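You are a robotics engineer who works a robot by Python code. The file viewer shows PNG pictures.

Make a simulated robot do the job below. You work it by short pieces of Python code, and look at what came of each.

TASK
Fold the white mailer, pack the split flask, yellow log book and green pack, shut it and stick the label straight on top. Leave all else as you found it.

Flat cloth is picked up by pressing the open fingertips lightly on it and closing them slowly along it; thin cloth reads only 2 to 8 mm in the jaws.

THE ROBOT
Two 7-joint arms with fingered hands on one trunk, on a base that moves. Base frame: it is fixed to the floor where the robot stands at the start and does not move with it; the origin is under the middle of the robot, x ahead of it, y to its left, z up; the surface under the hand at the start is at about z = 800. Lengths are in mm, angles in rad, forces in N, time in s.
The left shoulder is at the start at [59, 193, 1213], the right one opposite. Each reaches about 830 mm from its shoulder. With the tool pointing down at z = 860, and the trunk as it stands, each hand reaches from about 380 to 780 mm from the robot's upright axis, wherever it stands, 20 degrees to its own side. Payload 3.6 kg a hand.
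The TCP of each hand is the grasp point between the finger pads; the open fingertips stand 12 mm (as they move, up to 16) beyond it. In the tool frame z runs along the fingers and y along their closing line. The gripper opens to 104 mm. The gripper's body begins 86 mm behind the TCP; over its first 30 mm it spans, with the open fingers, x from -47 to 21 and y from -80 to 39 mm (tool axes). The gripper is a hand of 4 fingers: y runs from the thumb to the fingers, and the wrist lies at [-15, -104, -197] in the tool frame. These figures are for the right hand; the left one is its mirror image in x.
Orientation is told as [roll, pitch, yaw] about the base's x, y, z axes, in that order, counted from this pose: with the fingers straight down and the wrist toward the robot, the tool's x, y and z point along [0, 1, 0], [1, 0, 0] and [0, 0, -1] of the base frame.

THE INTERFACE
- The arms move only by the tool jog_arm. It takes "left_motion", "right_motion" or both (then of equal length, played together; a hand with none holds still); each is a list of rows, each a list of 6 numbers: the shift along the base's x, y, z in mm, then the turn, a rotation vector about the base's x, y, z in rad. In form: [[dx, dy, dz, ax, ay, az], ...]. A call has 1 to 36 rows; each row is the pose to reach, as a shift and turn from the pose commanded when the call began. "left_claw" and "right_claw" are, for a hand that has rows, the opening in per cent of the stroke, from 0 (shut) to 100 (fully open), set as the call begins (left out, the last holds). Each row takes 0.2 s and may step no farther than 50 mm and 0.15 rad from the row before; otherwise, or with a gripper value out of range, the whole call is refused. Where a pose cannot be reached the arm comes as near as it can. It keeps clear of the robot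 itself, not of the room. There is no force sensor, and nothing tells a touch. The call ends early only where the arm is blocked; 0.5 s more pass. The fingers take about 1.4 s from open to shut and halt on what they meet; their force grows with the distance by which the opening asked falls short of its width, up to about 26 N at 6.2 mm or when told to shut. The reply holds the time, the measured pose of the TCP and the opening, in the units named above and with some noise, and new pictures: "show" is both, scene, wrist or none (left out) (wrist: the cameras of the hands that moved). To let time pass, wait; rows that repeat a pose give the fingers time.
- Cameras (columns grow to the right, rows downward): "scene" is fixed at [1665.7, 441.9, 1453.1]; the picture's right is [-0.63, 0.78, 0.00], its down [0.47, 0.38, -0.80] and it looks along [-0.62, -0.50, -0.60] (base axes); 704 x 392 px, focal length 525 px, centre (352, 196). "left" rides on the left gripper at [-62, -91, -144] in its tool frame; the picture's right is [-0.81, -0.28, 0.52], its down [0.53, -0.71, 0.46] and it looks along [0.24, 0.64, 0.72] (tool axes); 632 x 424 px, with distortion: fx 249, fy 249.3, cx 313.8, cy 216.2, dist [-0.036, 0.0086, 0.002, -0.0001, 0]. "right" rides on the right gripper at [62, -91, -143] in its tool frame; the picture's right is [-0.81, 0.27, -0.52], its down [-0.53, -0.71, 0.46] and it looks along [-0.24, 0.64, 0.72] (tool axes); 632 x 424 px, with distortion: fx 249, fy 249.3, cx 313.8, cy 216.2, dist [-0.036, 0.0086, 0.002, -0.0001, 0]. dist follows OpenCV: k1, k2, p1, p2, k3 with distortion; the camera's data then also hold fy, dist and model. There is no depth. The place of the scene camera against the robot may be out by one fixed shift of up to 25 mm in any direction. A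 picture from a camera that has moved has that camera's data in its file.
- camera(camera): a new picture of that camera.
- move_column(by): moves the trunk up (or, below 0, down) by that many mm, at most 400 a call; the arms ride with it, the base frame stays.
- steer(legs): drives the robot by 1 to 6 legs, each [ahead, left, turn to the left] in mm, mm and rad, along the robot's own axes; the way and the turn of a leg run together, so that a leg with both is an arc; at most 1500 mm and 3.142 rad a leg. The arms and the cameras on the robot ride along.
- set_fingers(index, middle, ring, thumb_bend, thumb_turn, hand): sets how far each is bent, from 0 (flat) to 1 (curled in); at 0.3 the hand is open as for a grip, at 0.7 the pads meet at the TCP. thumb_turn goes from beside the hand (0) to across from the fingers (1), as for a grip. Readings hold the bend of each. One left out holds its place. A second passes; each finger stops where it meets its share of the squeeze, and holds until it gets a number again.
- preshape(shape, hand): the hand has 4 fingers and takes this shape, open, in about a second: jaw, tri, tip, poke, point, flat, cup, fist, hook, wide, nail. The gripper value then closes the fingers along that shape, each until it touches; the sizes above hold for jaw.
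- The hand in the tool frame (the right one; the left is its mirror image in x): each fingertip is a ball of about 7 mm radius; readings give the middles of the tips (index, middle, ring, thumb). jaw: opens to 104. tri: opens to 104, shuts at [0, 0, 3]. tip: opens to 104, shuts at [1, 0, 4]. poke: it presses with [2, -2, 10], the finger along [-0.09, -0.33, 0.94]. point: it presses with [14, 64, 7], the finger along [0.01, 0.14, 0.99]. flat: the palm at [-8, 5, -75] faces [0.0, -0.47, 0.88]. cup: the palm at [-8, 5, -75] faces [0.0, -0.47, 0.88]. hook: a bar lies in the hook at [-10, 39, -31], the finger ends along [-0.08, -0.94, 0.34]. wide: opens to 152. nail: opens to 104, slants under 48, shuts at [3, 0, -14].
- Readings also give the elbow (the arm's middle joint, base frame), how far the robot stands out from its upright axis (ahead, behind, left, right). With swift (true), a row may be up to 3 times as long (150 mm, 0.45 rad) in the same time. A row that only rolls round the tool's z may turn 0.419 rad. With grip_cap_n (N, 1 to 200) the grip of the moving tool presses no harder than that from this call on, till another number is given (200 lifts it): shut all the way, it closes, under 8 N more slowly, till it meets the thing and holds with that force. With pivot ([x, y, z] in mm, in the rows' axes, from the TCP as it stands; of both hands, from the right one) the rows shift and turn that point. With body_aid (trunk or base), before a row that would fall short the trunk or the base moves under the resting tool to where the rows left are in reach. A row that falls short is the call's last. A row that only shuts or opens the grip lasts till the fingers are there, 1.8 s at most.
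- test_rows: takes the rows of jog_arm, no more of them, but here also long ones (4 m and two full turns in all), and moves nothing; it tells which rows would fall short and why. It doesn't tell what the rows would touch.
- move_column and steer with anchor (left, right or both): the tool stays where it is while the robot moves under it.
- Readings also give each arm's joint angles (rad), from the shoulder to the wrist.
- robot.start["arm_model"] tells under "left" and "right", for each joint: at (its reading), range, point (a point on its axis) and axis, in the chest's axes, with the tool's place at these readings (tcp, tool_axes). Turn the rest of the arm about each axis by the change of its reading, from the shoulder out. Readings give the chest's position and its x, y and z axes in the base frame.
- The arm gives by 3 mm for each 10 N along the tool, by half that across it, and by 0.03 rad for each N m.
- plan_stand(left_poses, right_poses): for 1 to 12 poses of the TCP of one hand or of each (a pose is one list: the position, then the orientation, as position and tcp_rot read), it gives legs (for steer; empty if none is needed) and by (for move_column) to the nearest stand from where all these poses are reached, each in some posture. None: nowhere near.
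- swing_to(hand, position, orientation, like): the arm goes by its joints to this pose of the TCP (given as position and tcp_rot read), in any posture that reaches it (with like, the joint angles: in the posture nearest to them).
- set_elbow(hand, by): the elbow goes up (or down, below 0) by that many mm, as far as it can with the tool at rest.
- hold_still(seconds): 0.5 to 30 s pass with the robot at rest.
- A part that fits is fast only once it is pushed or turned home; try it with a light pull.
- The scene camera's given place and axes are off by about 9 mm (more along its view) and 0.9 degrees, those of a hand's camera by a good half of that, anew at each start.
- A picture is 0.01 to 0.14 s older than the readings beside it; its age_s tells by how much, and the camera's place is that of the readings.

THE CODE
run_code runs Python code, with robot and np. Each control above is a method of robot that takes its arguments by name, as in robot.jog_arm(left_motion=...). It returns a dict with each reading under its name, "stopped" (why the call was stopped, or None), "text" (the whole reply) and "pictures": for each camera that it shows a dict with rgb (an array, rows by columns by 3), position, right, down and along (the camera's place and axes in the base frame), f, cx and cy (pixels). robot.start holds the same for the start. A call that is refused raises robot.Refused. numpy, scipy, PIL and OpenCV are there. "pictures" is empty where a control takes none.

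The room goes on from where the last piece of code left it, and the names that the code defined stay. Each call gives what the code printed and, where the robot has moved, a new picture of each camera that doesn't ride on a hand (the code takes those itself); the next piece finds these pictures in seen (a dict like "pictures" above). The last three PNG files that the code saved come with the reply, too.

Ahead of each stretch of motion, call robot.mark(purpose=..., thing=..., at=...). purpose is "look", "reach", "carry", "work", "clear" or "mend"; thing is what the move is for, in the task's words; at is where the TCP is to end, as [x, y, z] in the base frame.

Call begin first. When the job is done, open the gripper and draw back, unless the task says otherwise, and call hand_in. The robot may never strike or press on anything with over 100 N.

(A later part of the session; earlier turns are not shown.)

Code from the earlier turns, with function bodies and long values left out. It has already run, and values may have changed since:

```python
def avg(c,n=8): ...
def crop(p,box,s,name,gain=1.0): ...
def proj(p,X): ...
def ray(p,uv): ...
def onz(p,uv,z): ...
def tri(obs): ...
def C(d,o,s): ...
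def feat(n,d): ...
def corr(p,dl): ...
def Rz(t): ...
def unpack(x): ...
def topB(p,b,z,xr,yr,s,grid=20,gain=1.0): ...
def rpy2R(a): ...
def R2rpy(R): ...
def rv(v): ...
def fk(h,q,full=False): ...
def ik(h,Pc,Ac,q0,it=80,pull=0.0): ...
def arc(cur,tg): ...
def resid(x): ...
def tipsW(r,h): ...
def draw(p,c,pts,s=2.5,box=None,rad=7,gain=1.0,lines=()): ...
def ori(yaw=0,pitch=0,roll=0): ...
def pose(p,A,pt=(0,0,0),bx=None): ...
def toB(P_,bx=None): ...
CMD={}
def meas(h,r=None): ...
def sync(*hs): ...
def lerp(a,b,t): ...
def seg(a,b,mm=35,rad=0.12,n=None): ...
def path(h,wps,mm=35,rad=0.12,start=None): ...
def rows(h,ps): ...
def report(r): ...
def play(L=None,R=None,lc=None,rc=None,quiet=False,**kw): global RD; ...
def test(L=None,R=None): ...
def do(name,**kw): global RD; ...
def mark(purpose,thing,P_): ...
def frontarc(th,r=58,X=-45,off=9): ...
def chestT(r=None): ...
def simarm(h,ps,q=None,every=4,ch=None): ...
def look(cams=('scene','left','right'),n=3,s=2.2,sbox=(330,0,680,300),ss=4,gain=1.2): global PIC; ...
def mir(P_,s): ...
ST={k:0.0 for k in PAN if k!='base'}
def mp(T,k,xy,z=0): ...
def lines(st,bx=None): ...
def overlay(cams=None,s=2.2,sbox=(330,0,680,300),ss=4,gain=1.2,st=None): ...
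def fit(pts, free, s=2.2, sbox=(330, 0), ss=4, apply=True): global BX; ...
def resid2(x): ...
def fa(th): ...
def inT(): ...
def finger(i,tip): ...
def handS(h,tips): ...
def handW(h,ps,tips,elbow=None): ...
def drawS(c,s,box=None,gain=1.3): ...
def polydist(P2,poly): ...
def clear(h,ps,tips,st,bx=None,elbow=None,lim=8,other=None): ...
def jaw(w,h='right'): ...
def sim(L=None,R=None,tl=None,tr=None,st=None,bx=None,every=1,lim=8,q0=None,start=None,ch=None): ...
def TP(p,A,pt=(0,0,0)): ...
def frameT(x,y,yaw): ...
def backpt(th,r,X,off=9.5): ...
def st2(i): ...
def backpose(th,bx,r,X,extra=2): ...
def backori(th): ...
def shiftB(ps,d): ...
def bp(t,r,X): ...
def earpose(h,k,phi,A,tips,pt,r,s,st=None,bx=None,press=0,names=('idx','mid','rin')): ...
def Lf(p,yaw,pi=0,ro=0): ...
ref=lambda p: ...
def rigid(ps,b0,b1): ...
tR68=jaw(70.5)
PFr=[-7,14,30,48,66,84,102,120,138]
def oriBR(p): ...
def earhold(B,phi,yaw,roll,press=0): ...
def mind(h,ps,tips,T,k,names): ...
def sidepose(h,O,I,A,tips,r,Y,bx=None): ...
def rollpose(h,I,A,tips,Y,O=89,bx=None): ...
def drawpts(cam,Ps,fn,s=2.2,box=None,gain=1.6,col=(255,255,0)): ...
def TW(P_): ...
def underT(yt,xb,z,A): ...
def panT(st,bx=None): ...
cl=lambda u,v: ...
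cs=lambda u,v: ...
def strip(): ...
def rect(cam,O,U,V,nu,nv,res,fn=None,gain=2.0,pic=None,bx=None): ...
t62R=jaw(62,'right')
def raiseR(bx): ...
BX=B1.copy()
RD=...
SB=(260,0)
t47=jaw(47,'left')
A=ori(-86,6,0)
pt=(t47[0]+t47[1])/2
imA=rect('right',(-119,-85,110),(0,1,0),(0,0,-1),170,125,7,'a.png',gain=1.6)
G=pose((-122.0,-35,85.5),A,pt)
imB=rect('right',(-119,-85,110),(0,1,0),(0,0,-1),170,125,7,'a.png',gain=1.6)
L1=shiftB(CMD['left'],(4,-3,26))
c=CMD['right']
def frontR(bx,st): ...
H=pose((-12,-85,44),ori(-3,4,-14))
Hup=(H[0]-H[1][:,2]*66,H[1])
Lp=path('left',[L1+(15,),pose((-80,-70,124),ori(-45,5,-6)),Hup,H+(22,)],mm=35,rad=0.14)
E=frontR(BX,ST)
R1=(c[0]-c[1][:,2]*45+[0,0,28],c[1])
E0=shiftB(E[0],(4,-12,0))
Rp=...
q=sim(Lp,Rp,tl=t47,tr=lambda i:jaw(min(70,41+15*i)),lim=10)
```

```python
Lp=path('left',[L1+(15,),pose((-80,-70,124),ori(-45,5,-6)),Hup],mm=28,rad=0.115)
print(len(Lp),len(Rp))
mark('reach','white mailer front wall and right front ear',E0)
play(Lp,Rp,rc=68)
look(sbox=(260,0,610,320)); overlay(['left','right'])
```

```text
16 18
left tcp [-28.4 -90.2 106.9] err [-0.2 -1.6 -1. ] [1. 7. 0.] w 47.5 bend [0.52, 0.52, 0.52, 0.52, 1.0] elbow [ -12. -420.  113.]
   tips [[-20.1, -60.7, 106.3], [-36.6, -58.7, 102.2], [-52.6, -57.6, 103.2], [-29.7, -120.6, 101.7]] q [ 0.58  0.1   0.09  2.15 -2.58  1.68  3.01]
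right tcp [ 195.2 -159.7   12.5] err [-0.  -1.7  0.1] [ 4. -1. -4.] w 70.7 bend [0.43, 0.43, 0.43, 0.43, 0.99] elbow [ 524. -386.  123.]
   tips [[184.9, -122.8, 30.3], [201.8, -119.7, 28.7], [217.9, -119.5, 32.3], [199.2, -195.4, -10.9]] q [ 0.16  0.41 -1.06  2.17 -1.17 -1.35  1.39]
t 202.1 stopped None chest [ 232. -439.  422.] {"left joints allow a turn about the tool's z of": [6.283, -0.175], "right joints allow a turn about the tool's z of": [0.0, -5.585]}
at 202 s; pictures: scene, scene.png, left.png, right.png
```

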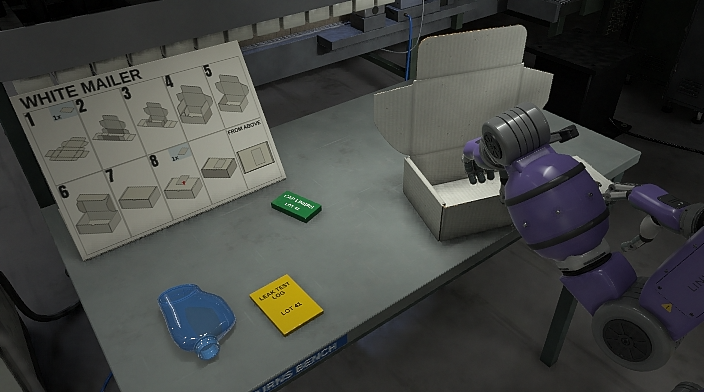

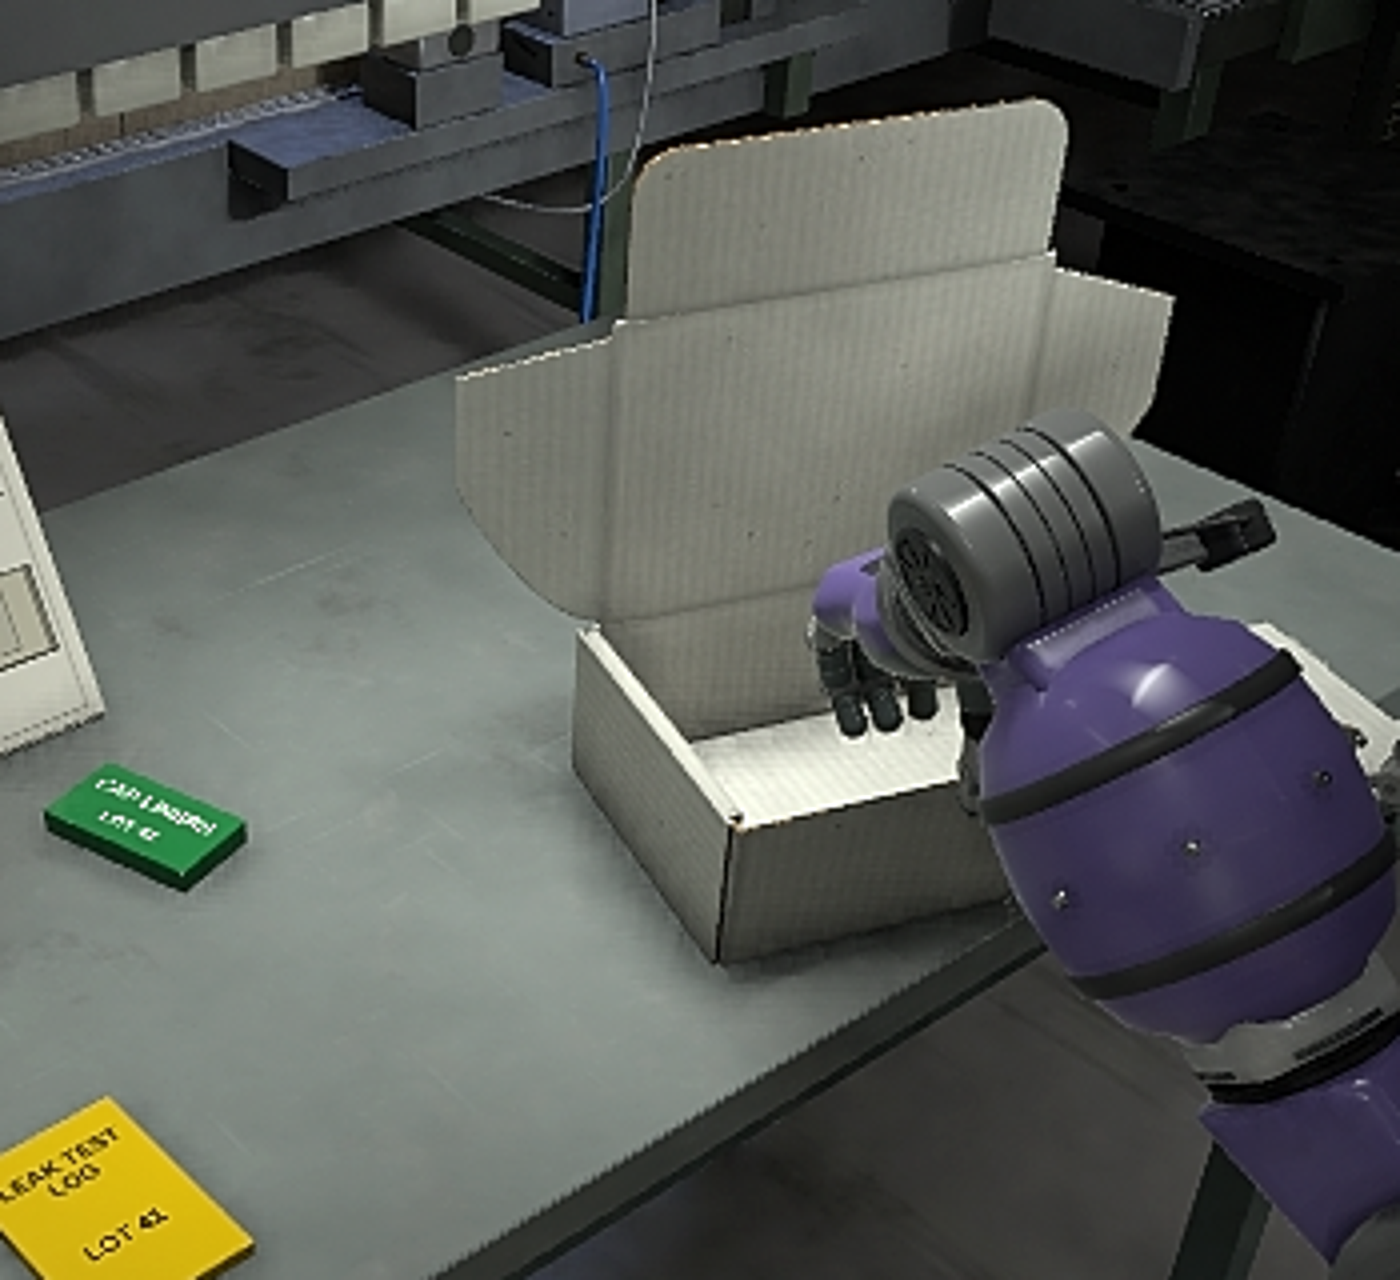

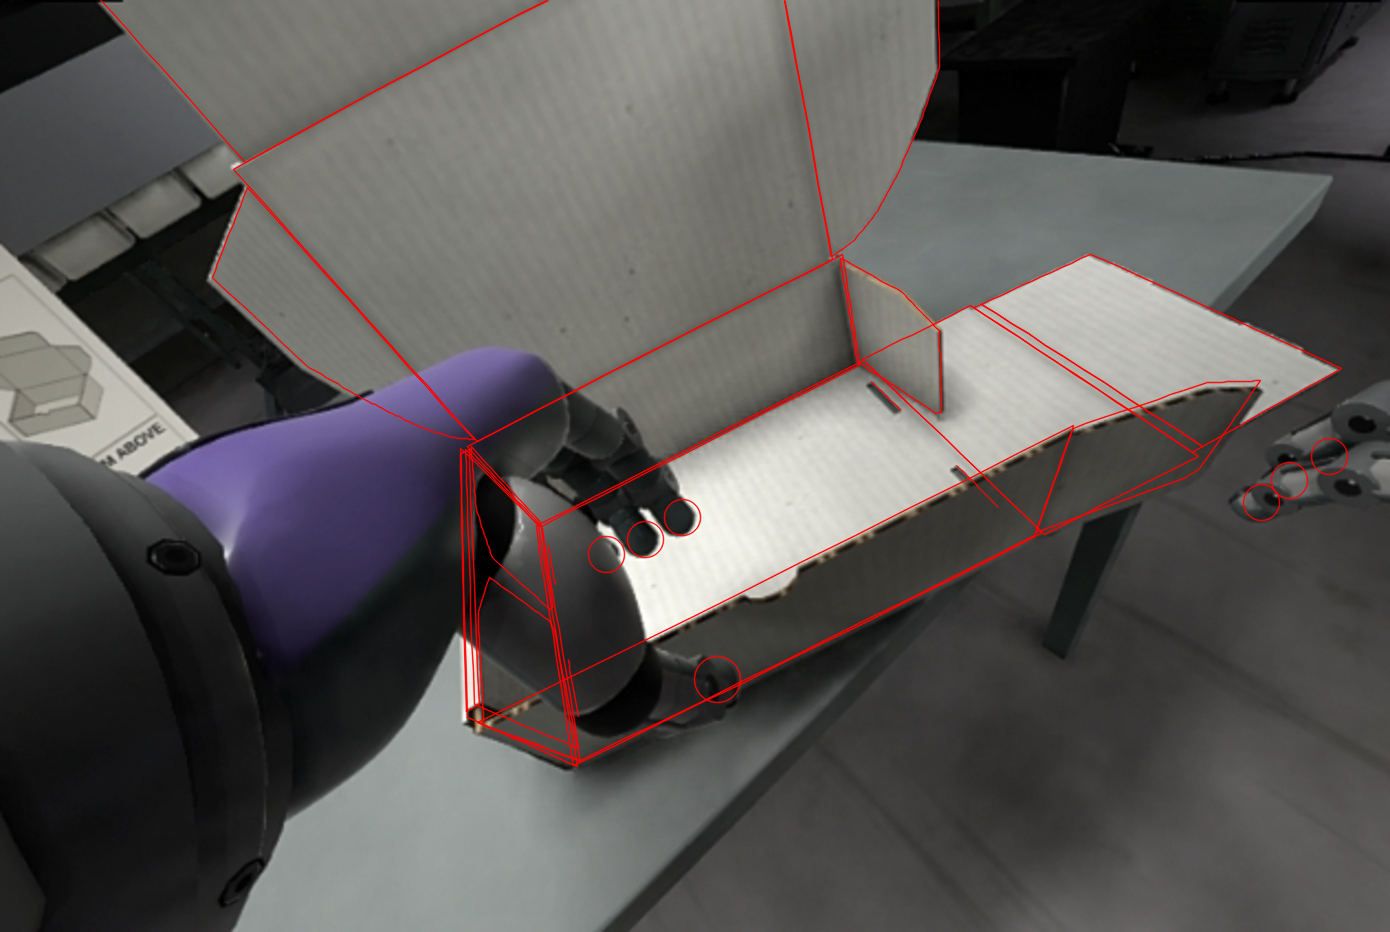

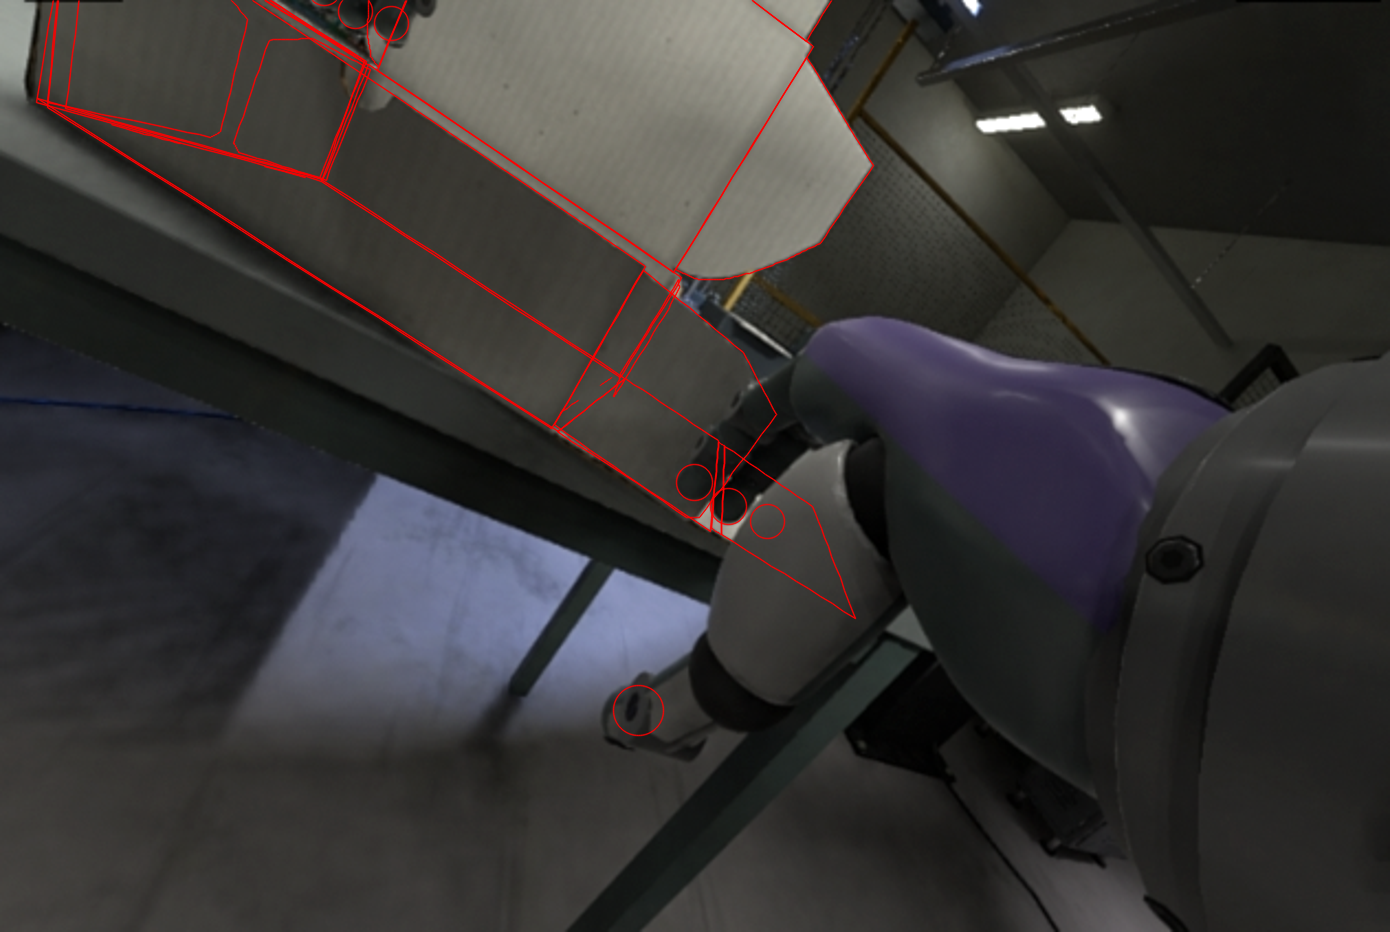

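```python
Lp=path('left',[H+(22,)]); Hp=shiftB(H,(0,0,-8))
Rp=path('right',E,mm=16,rad=0.1); print(len(Rp))
test(Lp+[Hp],None); test(None,Rp)
mark('reach','white mailer front wall',H)
ok=play(Lp,quiet=True)
if ok:
    play([H],lc=0,quiet=True)
    mark('work','white mailer front wall (hold down)',Hp)
    play([Hp])
    look(('left','right')); overlay(['left','right'])
```

```text
17
test: every row is in reach
left fingertips at the last pose, as now bent (base frame): [[903.0, 146.0, 835.0], [916.0, 135.0, 831.0], [929.0, 126.0, 831.0], [944.0, 192.0, 830.0]]
test: every row is in reach
right fingertips at the last pose, as now bent (base frame): [[820.0, 186.0, 844.0], [805.0, 193.0, 841.0], [790.0, 200.0, 841.0], [854.0, 263.0, 838.0]]
left tcp [-12.2 -86.7  41.6] err [-0.2 -1.7  5.6] [9. 6. 2.] w 0.0 bend [0.71, 0.71, 0.72, 0.69, 1.0] elbow [  12. -448.  106.]
   tips [[-5.2, -83.4, 39.8], [-24.2, -83.2, 36.0], [-38.7, -83.9, 36.1], [-10.9, -95.2, 38.8]] q [ 0.46  0.06  0.05  2.05 -2.63  1.46  2.91]
right tcp [ 195.1 -161.2   13.6] err [-0.1 -3.2  1.2] [0. 1. 2.] w 70.7 bend [0.43, 0.43, 0.43, 0.43, 0.99] elbow [ 524. -386.  123.]
   tips [[184.6, -124.3, 31.3], [201.4, -121.1, 29.7], [217.6, -120.8, 33.3], [199.3, -196.9, -9.7]] q [ 0.16  0.41 -1.06  2.17 -1.16 -1.35  1.39]
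t 206.5 stopped None chest [ 234. -441.  422.] {"left joints allow a turn about the tool's z of": [6.283, -0.175]}
at 206 s; pictures: scene, left.png, right.png
```

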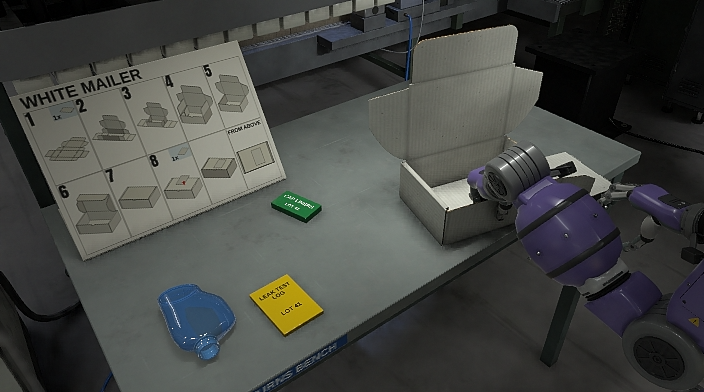

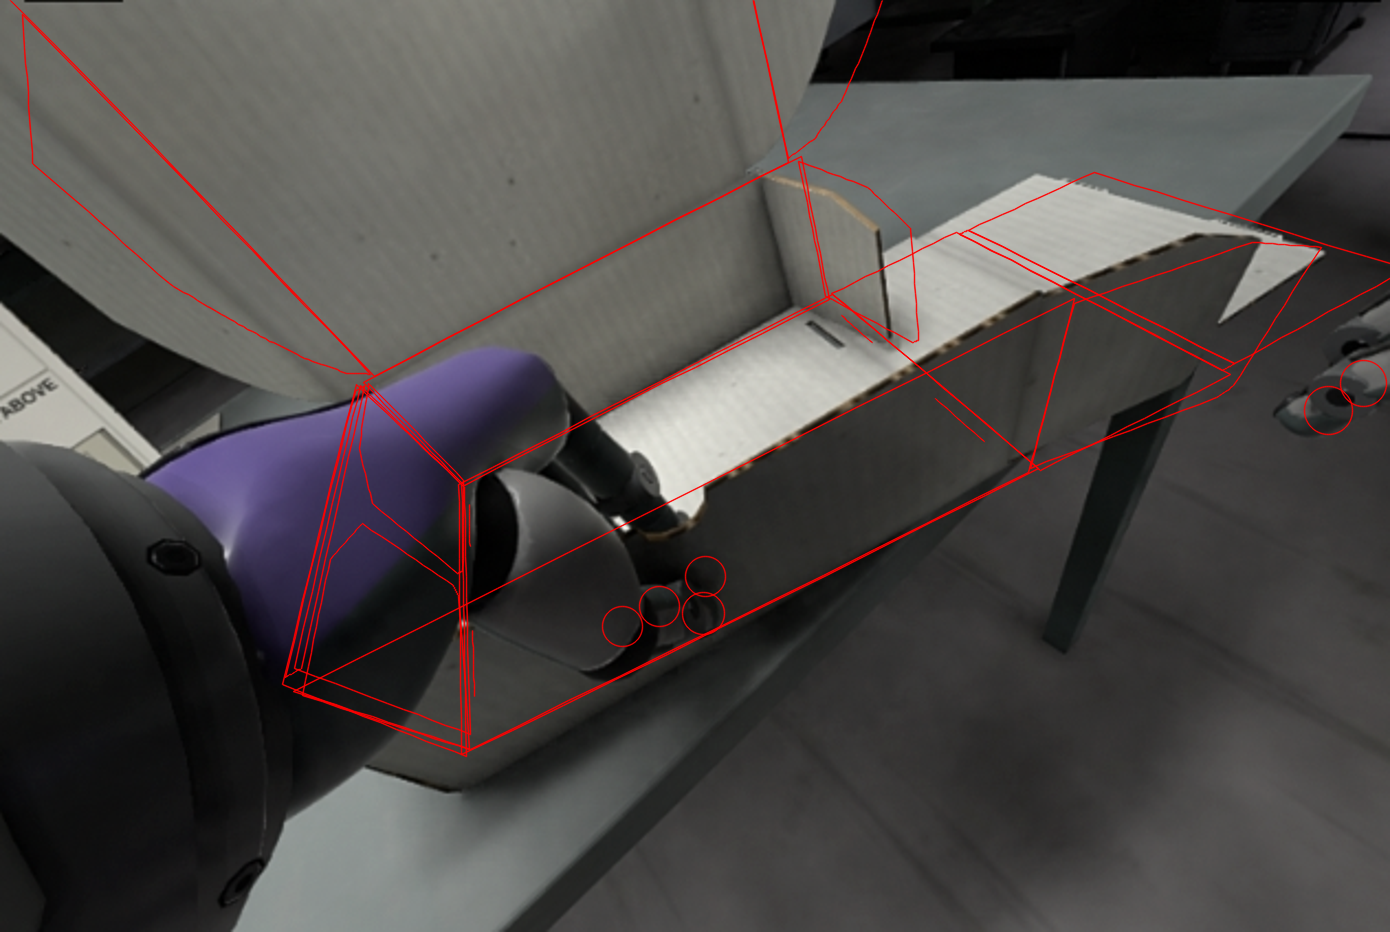

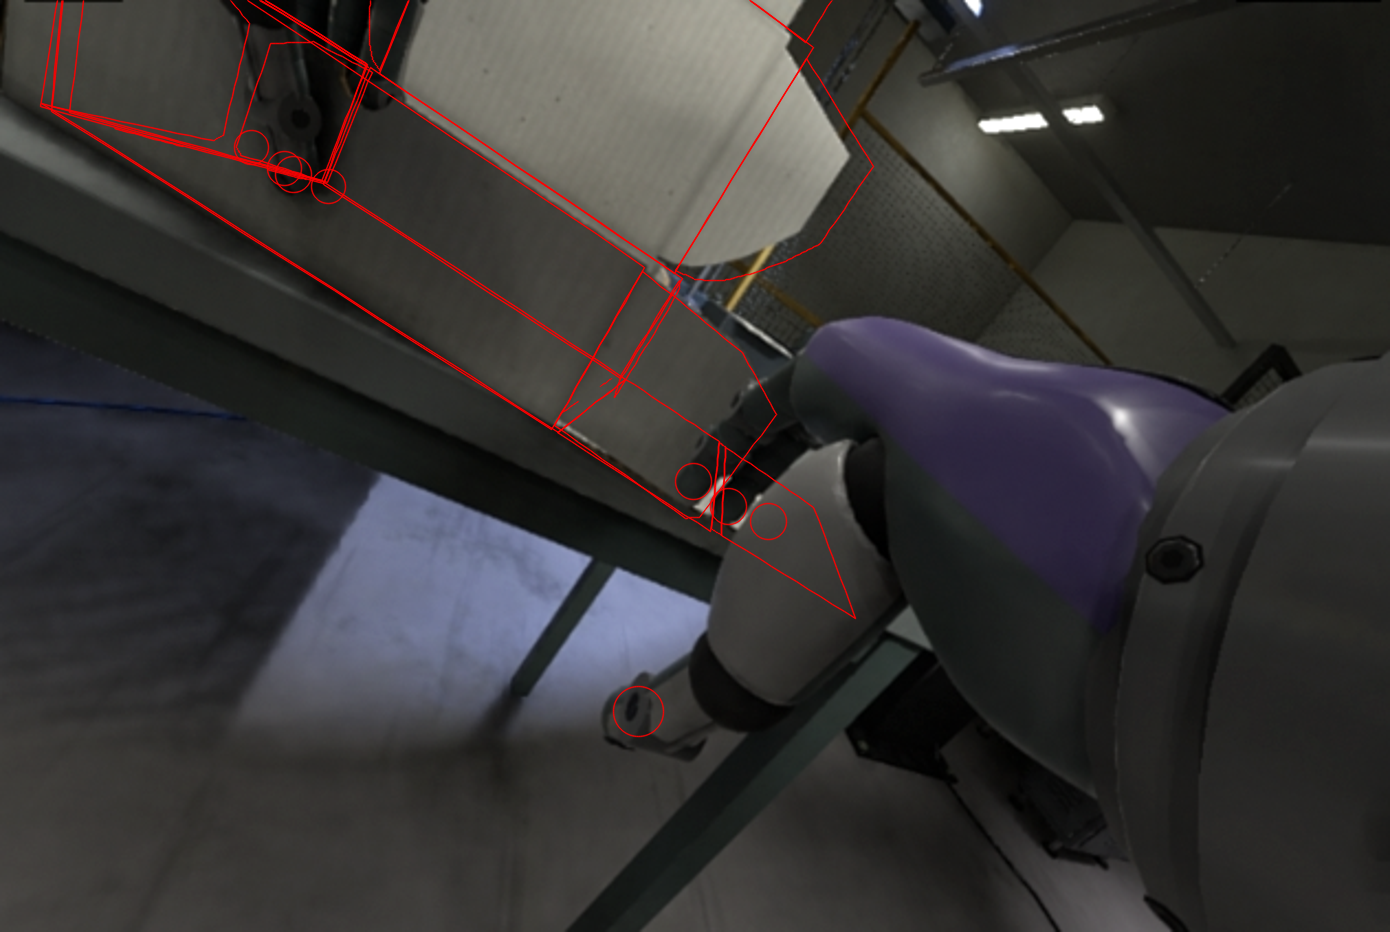

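```python
pts=[('left','B',(123.2,165),(764,174)),('left','B',(123.2,82),(793,306)),('left','Ir',(297.5,75.8),(1034,174)),('left','Ir',(297.5,-75.8),(1324,253)),('left','base',(119.7,60),(809,323)),('left','base',(119.7,27),(842,347)),('left','F',(123.2,-164.8),(1040,291)),('left','EBr',(200.8,146.8),(879,231)),('left','EFr',(200.8,-146.8),(1259,242)),('left','Ol',(-126.3,-83),(458,791)),
('right','Wr',(189.1,291.9),(849,155)),('right','L',(116.5,325),(790,36))]
st,bx=fit(pts,['x','y','yaw','B','F','EBr','EFr'],sbox=SB); inT(); report(RD)
overlay(['left'])
E=frontR(BX,ST); Rp=path('right',E,mm=16,rad=0.1); print(len(Rp))
Hp2=(CMD['left'][0]+[0,0,-4],CMD['left'][1])
sim(R=E,tr=tR68,st=lambda i:{**ST,'EFr':PFr[i]},lim=8); test([Hp2],Rp)
```

```text
{'x': -11.0, 'y': -1.1, 'yaw': 4.9, 'B': 89.4, 'F': 85.0, 'EBr': 79.4, 'EFr': -8.1} res [2.5 1.  1.2 0.2 0.9 0.8 0.5 0.2 2.1 0.8 1.4 1.4]
box in table frame [-99.5  -4.2   0. ] -13.7
left tcp [ -8.5 -85.2  41.6] err [-0.3 -1.7  5.6] [10.  5.  2.] w 0.0 bend [0.71, 0.71, 0.72, 0.69, 1.0] elbow [ -16. -448.  106.]
   tips [[-1.3, -82.5, 39.8], [-20.2, -80.7, 36.0], [-34.7, -80.1, 36.1], [-7.9, -93.8, 38.8]] q [ 0.46  0.06  0.05  2.05 -2.63  1.46  2.91]
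right tcp [ 191.6 -177.3   13.6] err [-0.4 -3.2  1.2] [0. 1. 2.] w 70.7 bend [0.43, 0.43, 0.43, 0.43, 0.99] elbow [ 500. -429.  123.]
   tips [[184.3, -139.6, 31.3], [201.4, -137.9, 29.7], [217.5, -138.9, 33.3], [192.7, -213.2, -9.7]] q [ 0.16  0.41 -1.06  2.17 -1.16 -1.35  1.39]
t 206.5 stopped None chest [ 207. -459.  422.] {"left joints allow a turn about the tool's z of": [6.283, -0.175]}
18
0  R q4=2.2 q6=-1.3 {EFr: mid4:-0o}
1  R q4=2.2 q6=-1.2 {EFr: mid4:-0o}
2  R q4=2.2 q6=-1.2 {EFr: idx6:-0o}
3  R q4=2.1 q6=-1.1 {EFr: idx6:-0o}
4  R q4=2.2 q6=-1.1 {EFr: idx6:-0o}
5  R q4=2.1 q6=-1.2 {EFr: idx6:-0o}
6  R q4=2.1 q6=-1.3 {EFr: idx6:-0o}
7  R q4=2.1 q6=-1.5 {EFr: idx6:-0o}
8  R q4=2.1 q6=-1.6 {EFr: idx6:-0o}
test: every row is in reach
left fingertips at the last pose, as now bent (base frame): [[919.0, 167.0, 829.0], [935.0, 158.0, 826.0], [947.0, 150.0, 826.0], [930.0, 174.0, 829.0]]
right fingertips at the last pose, as now bent (base frame): [[823.0, 177.0, 845.0], [808.0, 183.0, 841.0], [793.0, 188.0, 841.0], [851.0, 257.0, 838.0]]
at 206 s; pictures: scene, left.png
```

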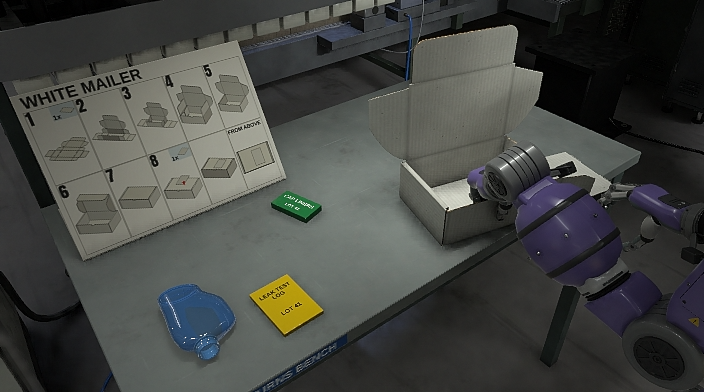

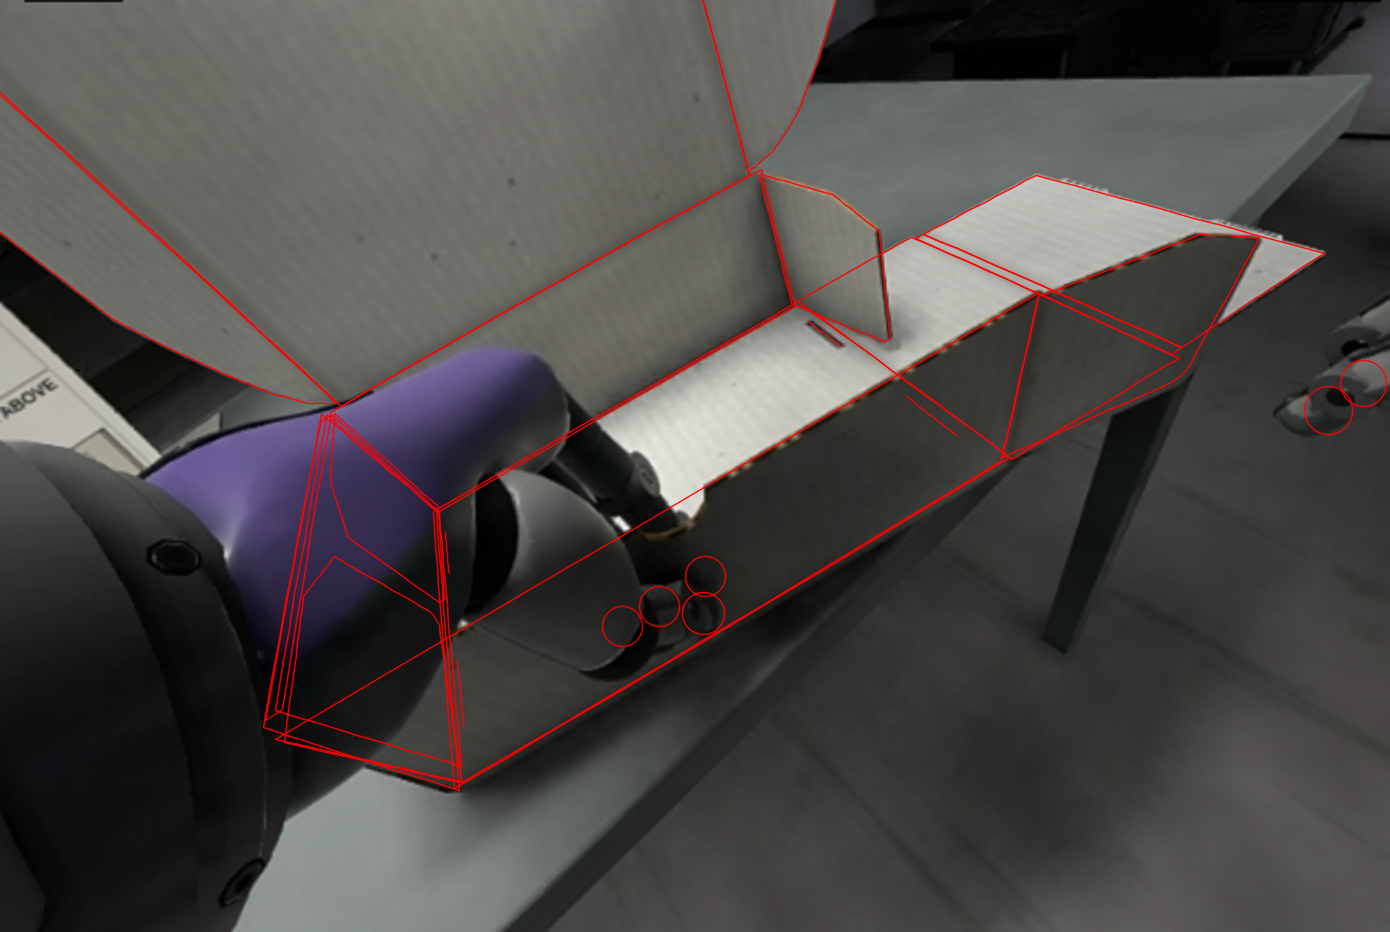

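```python
Rp=path('right',E[:5],mm=16,rad=0.1)
mark('work','white mailer right front ear',E[4])
play([Hp2],Rp)
ST.update(EFr=66)
look(('left','right')); overlay(['left','right'])
```

```text
left tcp [ -8.2 -85.   40.4] err [ 0.  -1.5  8.4] [14.  5.  0.] w 0.0 bend [0.71, 0.71, 0.72, 0.69, 1.0] elbow [ -15. -447.  103.]
   tips [[-0.9, -82.3, 38.6], [-19.8, -80.5, 34.8], [-34.3, -79.9, 34.9], [-6.8, -93.1, 38.4]] q [ 0.46  0.06  0.06  2.04 -2.63  1.46  2.91]
right tcp [168.5 -74.7  21.7] err [ 0.6 -1.9 -1.5] [6. 1. 5.] w 72.2 bend [0.42, 0.43, 0.43, 0.43, 0.99] elbow [ 520. -333.  134.]
   tips [[155.5, -35.8, 36.6], [172.9, -31.6, 32.3], [188.3, -29.7, 32.3], [174.1, -113.0, 3.3]] q [ 0.45  0.53 -0.88  2.17 -0.5  -1.12  1.26]
t 209.6 stopped None chest [ 207. -459.  422.] {"left joints allow a turn about the tool's z of": [6.283, -0.175], "right joints allow a turn about the tool's z of": [1.396, -1.92]}
at 210 s; pictures: scene, left.png, right.png
```

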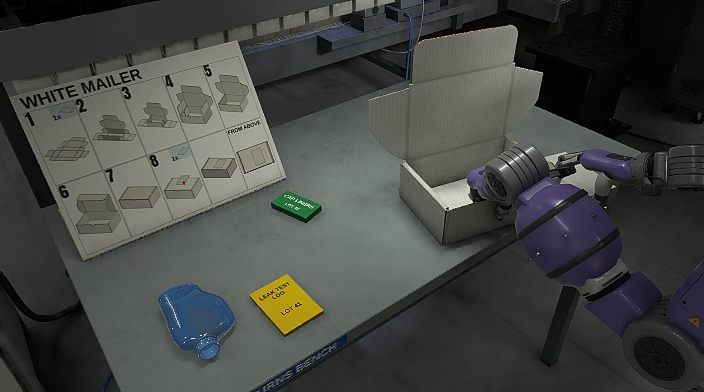

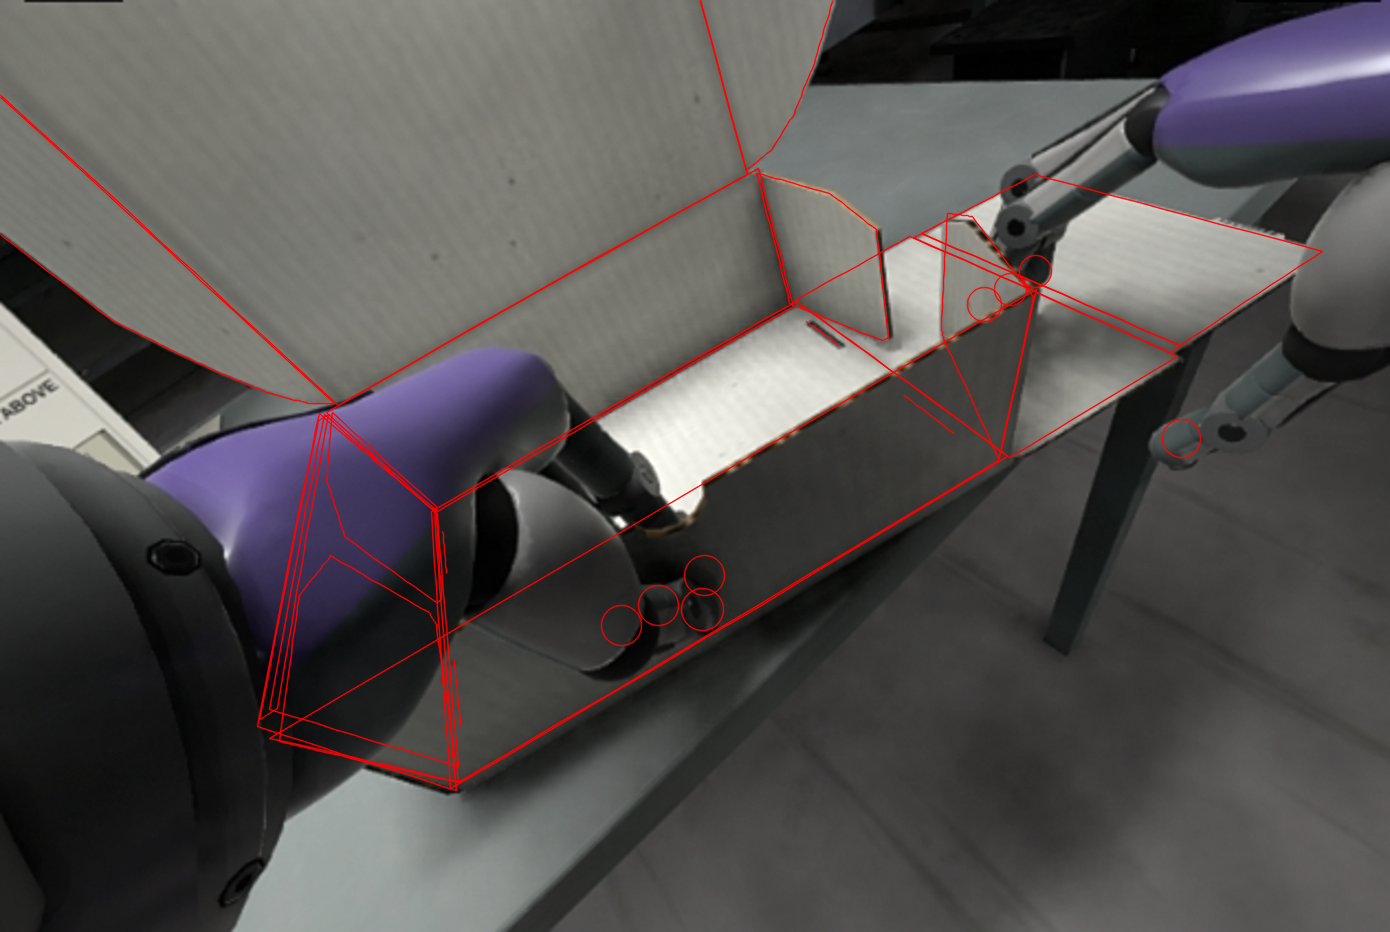

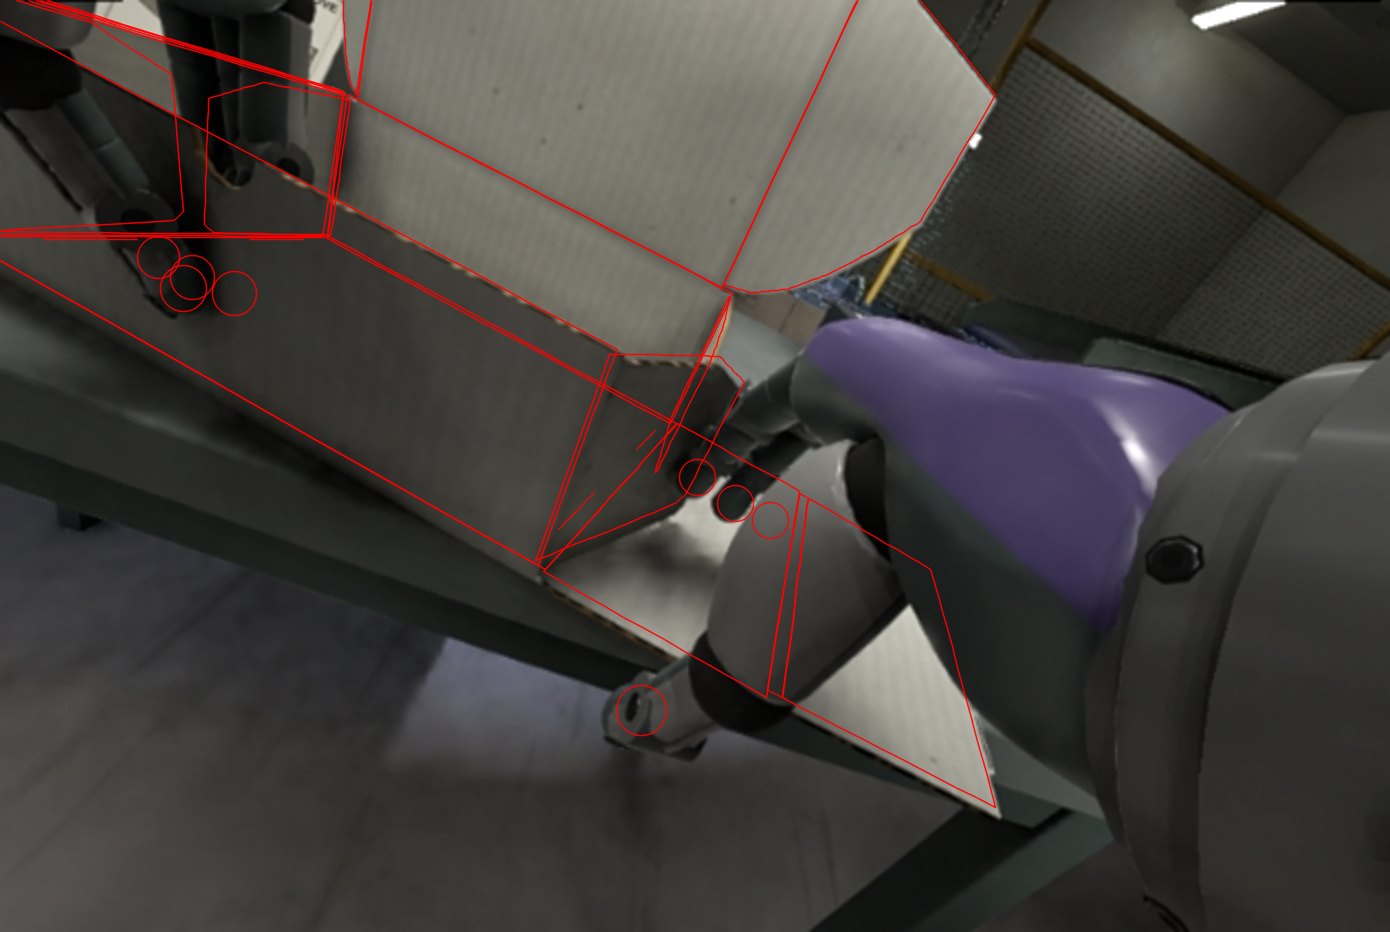

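```python
E144=earpose('right','EFr',145,ori(4,3,12),tR68,tR68[0],55,39,ST,BX)
sim(R=E[5:]+[E144],tr=tR68,st=lambda i:{**ST,'EFr':(PFr[5:]+[145])[i]},lim=9)
Rp=path('right',E[5:]+[E144],mm=20,rad=0.11); test(None,Rp)
```

```text
0  R q4=2.1 q6=-1.2 {EFr: idx6:-0o}
1  R q4=2.1 q6=-1.3 {EFr: idx6:-0o}
2  R q4=2.1 q6=-1.5 {EFr: idx6:-0o}
3  R q4=2.1 q6=-1.6 {EFr: idx6:-0o}
4  R q4=2.1 q6=-1.6 {EFr: idx6:-0o}
test: every row is in reach
right fingertips at the last pose, as now bent (base frame): [[829.0, 177.0, 845.0], [814.0, 184.0, 842.0], [799.0, 190.0, 841.0], [858.0, 258.0, 840.0]]
at 210 s; pictures: scene
```

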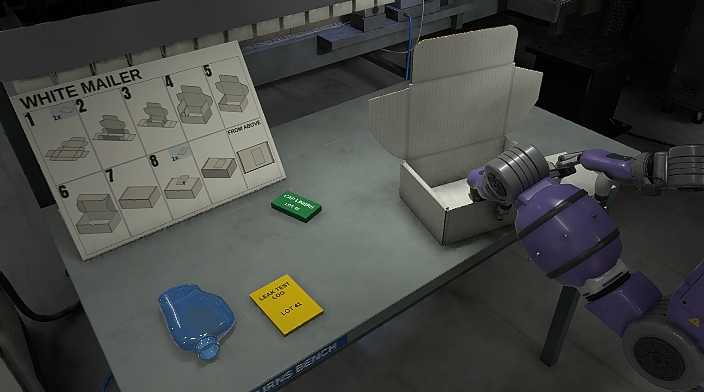

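```python
mark('work','white mailer right front ear',E144)
play(None,Rp)
ST.update(EFr=143)
look(('left','right')); overlay(['left','right'])
```

```text
left tcp [ -8.2 -85.   40.3] err [ 0.  -1.5  8.3] [15.  1. -1.] w 0.0 bend [0.71, 0.71, 0.72, 0.69, 1.0] elbow [ -15. -447.  103.]
   tips [[-0.9, -82.3, 38.6], [-19.8, -80.5, 34.7], [-34.3, -79.9, 34.7], [-6.8, -93.1, 38.3]] q [ 0.46  0.06  0.06  2.04 -2.62  1.46  2.91]
right tcp [ 92.9 -89.5  45.3] err [-0.1 -0.4 -0.7] [ 2. -3.  1.] w 71.7 bend [0.42, 0.43, 0.43, 0.43, 0.99] elbow [ 409. -290.  118.]
   tips [[82.6, -47.1, 46.1], [100.4, -45.7, 41.5], [115.9, -44.9, 41.6], [96.0, -132.0, 40.7]] q [ 0.68  0.21 -0.88  2.08 -0.19 -1.58  1.12]
t 211.2 stopped None chest [ 207. -459.  422.] {"right joints allow a turn about the tool's z of": [1.047, -4.712]}
at 211 s; pictures: scene, left.png, right.png
```

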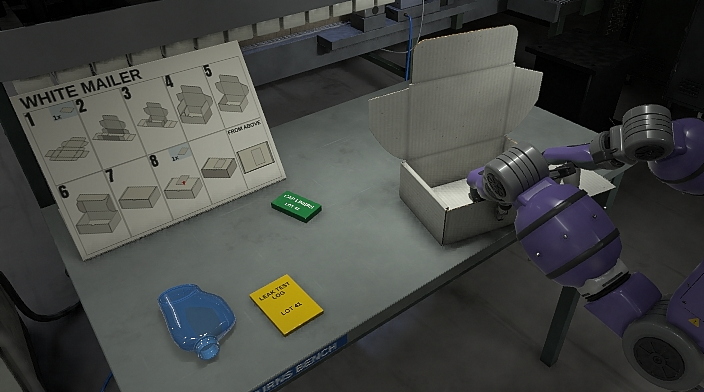

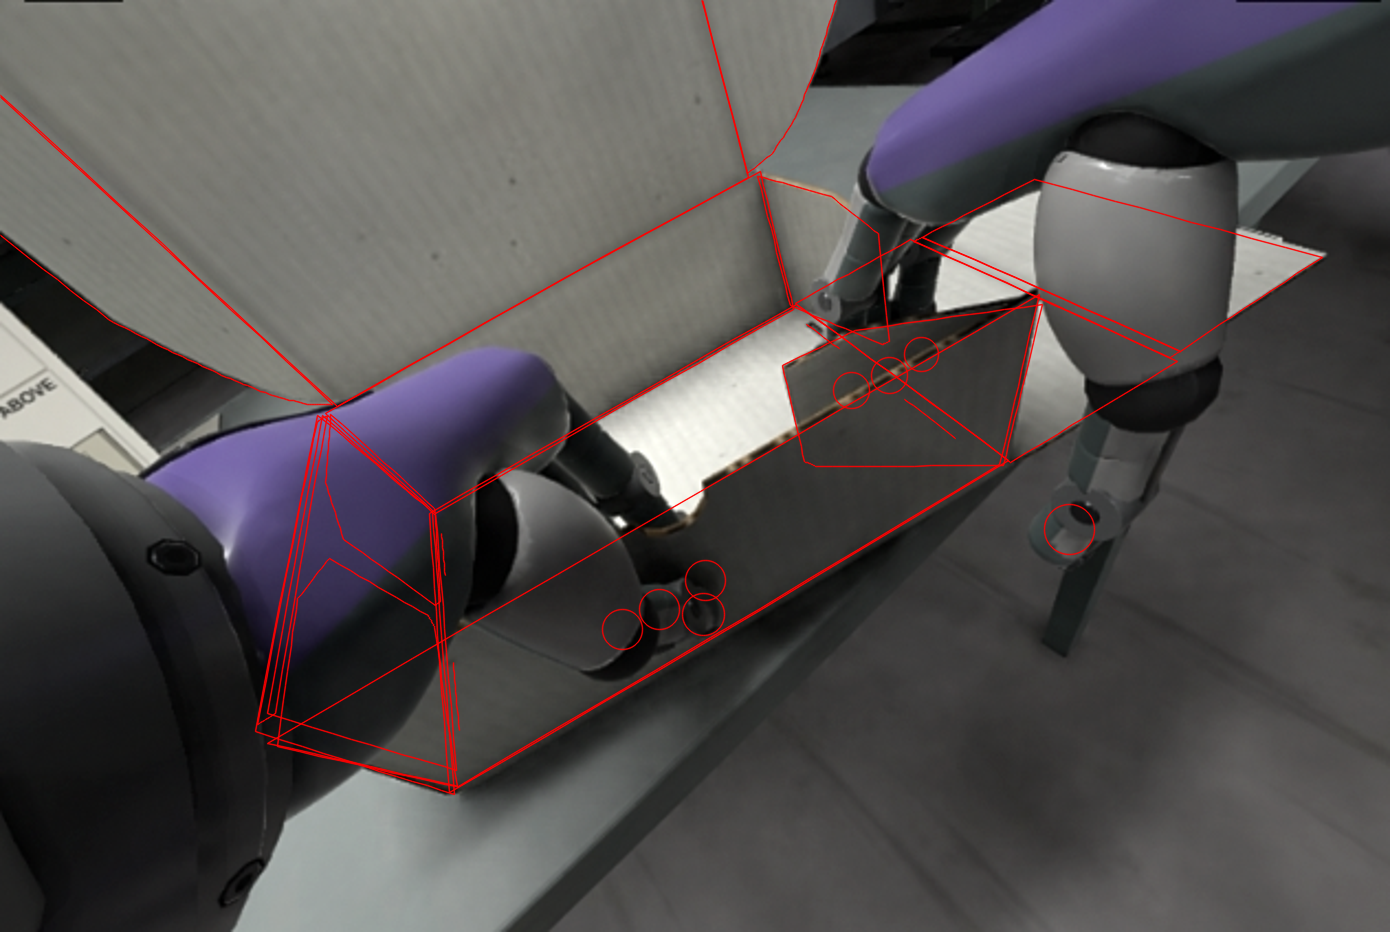

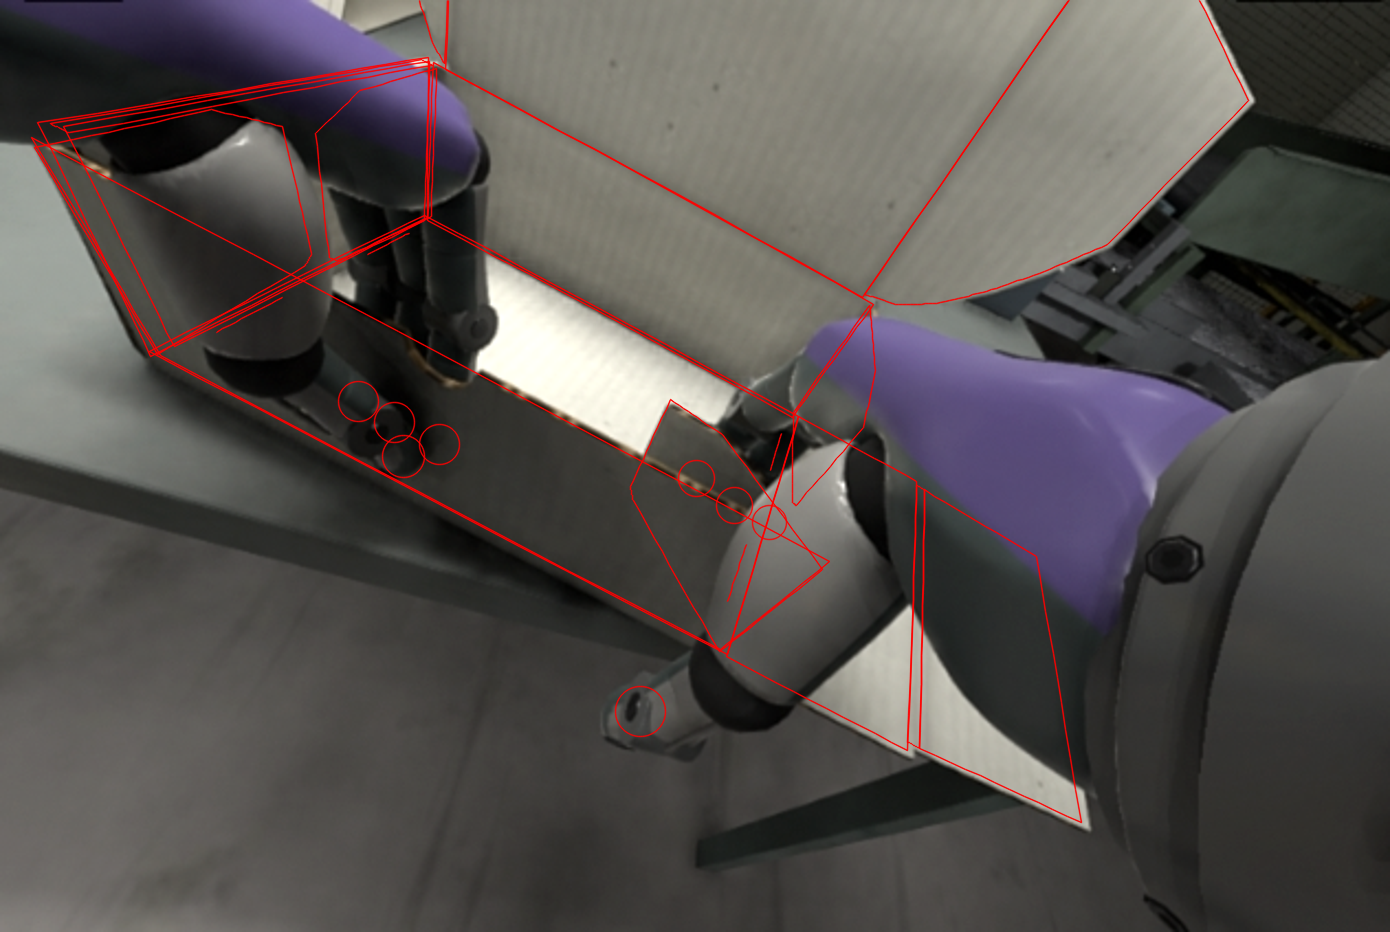

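```python
KSR=[(0,0,32,82,52,-62),(10,0,42,79,54,-61),(22,1,54,73,57,-60),(36,3,66,66,59,-58),(50,4,75,61,59,-55),(63,6,77,60,57,-52),(76,10,80,58,56,-50),(88,15,83,58,56,-49),(90,29,86,56,55,-49)]
ST.update(EFr=76)
U=raiseR(BX)
for k,u in zip(KSR,U): print(k[:2],toB(u[0]).round(1),toB(u[0]+u[1]@t62R[1]).round(1))
U0=shiftB(U[0],(0,0,-7)); Uo=(U0[0]-U0[1][:,2]*38+[0,0,-6],U0[1])
back=[E[8],E[7],E[6],E[5],E[4]]
Rp=path('right',back+[pose((225,-120,14),ori(14,38,8)),pose((262,-160,-22),ori(24,62,3)),Uo,U0+(20,)],mm=32,rad=0.14)
print(len(Rp))
q=sim(R=Rp,tr=t62R,lim=12); test(None,Rp)
sim(R=U,tr=t62R,st=lambda i:{**ST,'EFr':90,'EBr':90,'Or':KSR[i][0],'Ir':KSR[i][1]},q0=q,lim=12)
```

```text
(0, 0) [264.6 -77.7 -60.2] [267.8 -62.  -23.5]
(10, 0) [272.8 -78.4 -34.3] [271.9 -61.    1.8]
(22, 1) [277.9 -79.    2.1] [270.4 -60.   36.6]
(36, 3) [270.  -76.7  46. ] [255.  -58.   78.1]
(50, 4) [249.8 -71.8  79.4] [229.5 -55.  109.6]
(63, 6) [219.5 -68.2 100.4] [198.1 -52.  130.1]
(76, 10) [185.8 -65.3 114.4] [162.6 -50.  143.3]
(88, 15) [150.1 -63.  118.7] [126.1 -49.  147.5]
(90, 29) [132.  -61.8 115.2] [106.3 -49.  143.2]
17
0  R q4=2.1 q6=-1.6 {EFr: ring2:-2i}
1  R q4=2.1 q6=-1.5 {EFr: ring4:-8i}
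2  R q4=2.1 q6=-1.3 {EFr: mid3:-9i}
3  R q4=2.1 q6=-1.2 {EFr: idx6:-7o}
4  R q4=2.2 q6=-1.1 {EFr: idx6:12o}
5  R q4=2.2 q6=-1.0 {}
6  R q4=2.2 q6=-0.9 {}
7  R q4=2.2 q6=-0.9 {}
8  R q4=2.1 q6=-0.8 {}
9  R q4=2.0 q6=-0.9 {}
10  R q4=1.8 q6=-1.0 {}
11  R q4=1.7 q6=-1.1 {}
12  R q4=1.5 q6=-1.2 {}
13  R q4=1.2 q6=-1.4 {}
14  R q4=0.9 q6=-1.6 {}
15  R q4=0.8 q6=-1.6 {Ir: ring4:12o}
16  R q4=0.8 q6=-1.6 {Ir: mid3:5o, table: ring6:10}
test: every row is in reach
right fingertips at the last pose, as now bent (base frame): [[690.0, 280.0, 774.0], [673.0, 279.0, 774.0], [657.0, 281.0, 775.0], [683.0, 293.0, 689.0]]
0  R q4=0.9 q6=-1.6 {Ir: mid3:0o, table: ring6:10}
1  R q4=1.1 q6=-1.4 {Ir: mid3:0o, table: ring6:8}
2  R q4=1.4 q6=-1.4 {Ir: mid3:0o}
3  R q4=1.6 q6=-1.4 {Ir: mid4:0o}
4  R IK15 q4=1.8 q6=-1.2 {Ir: mid4:0o}
5  R IK14 q4=1.8 q6=-1.1 {Ir: idx6:-0o}
6  R IK14 q4=1.9 q6=-1.0 {Ir: idx6:0o}
7  R IK15 q4=1.8 q6=-1.0 {Ir: idx6:-0o}
8  R IK20 q4=1.8 q6=-1.0 {Ir: idx6:-0o}
at 211 s; pictures: scene
```

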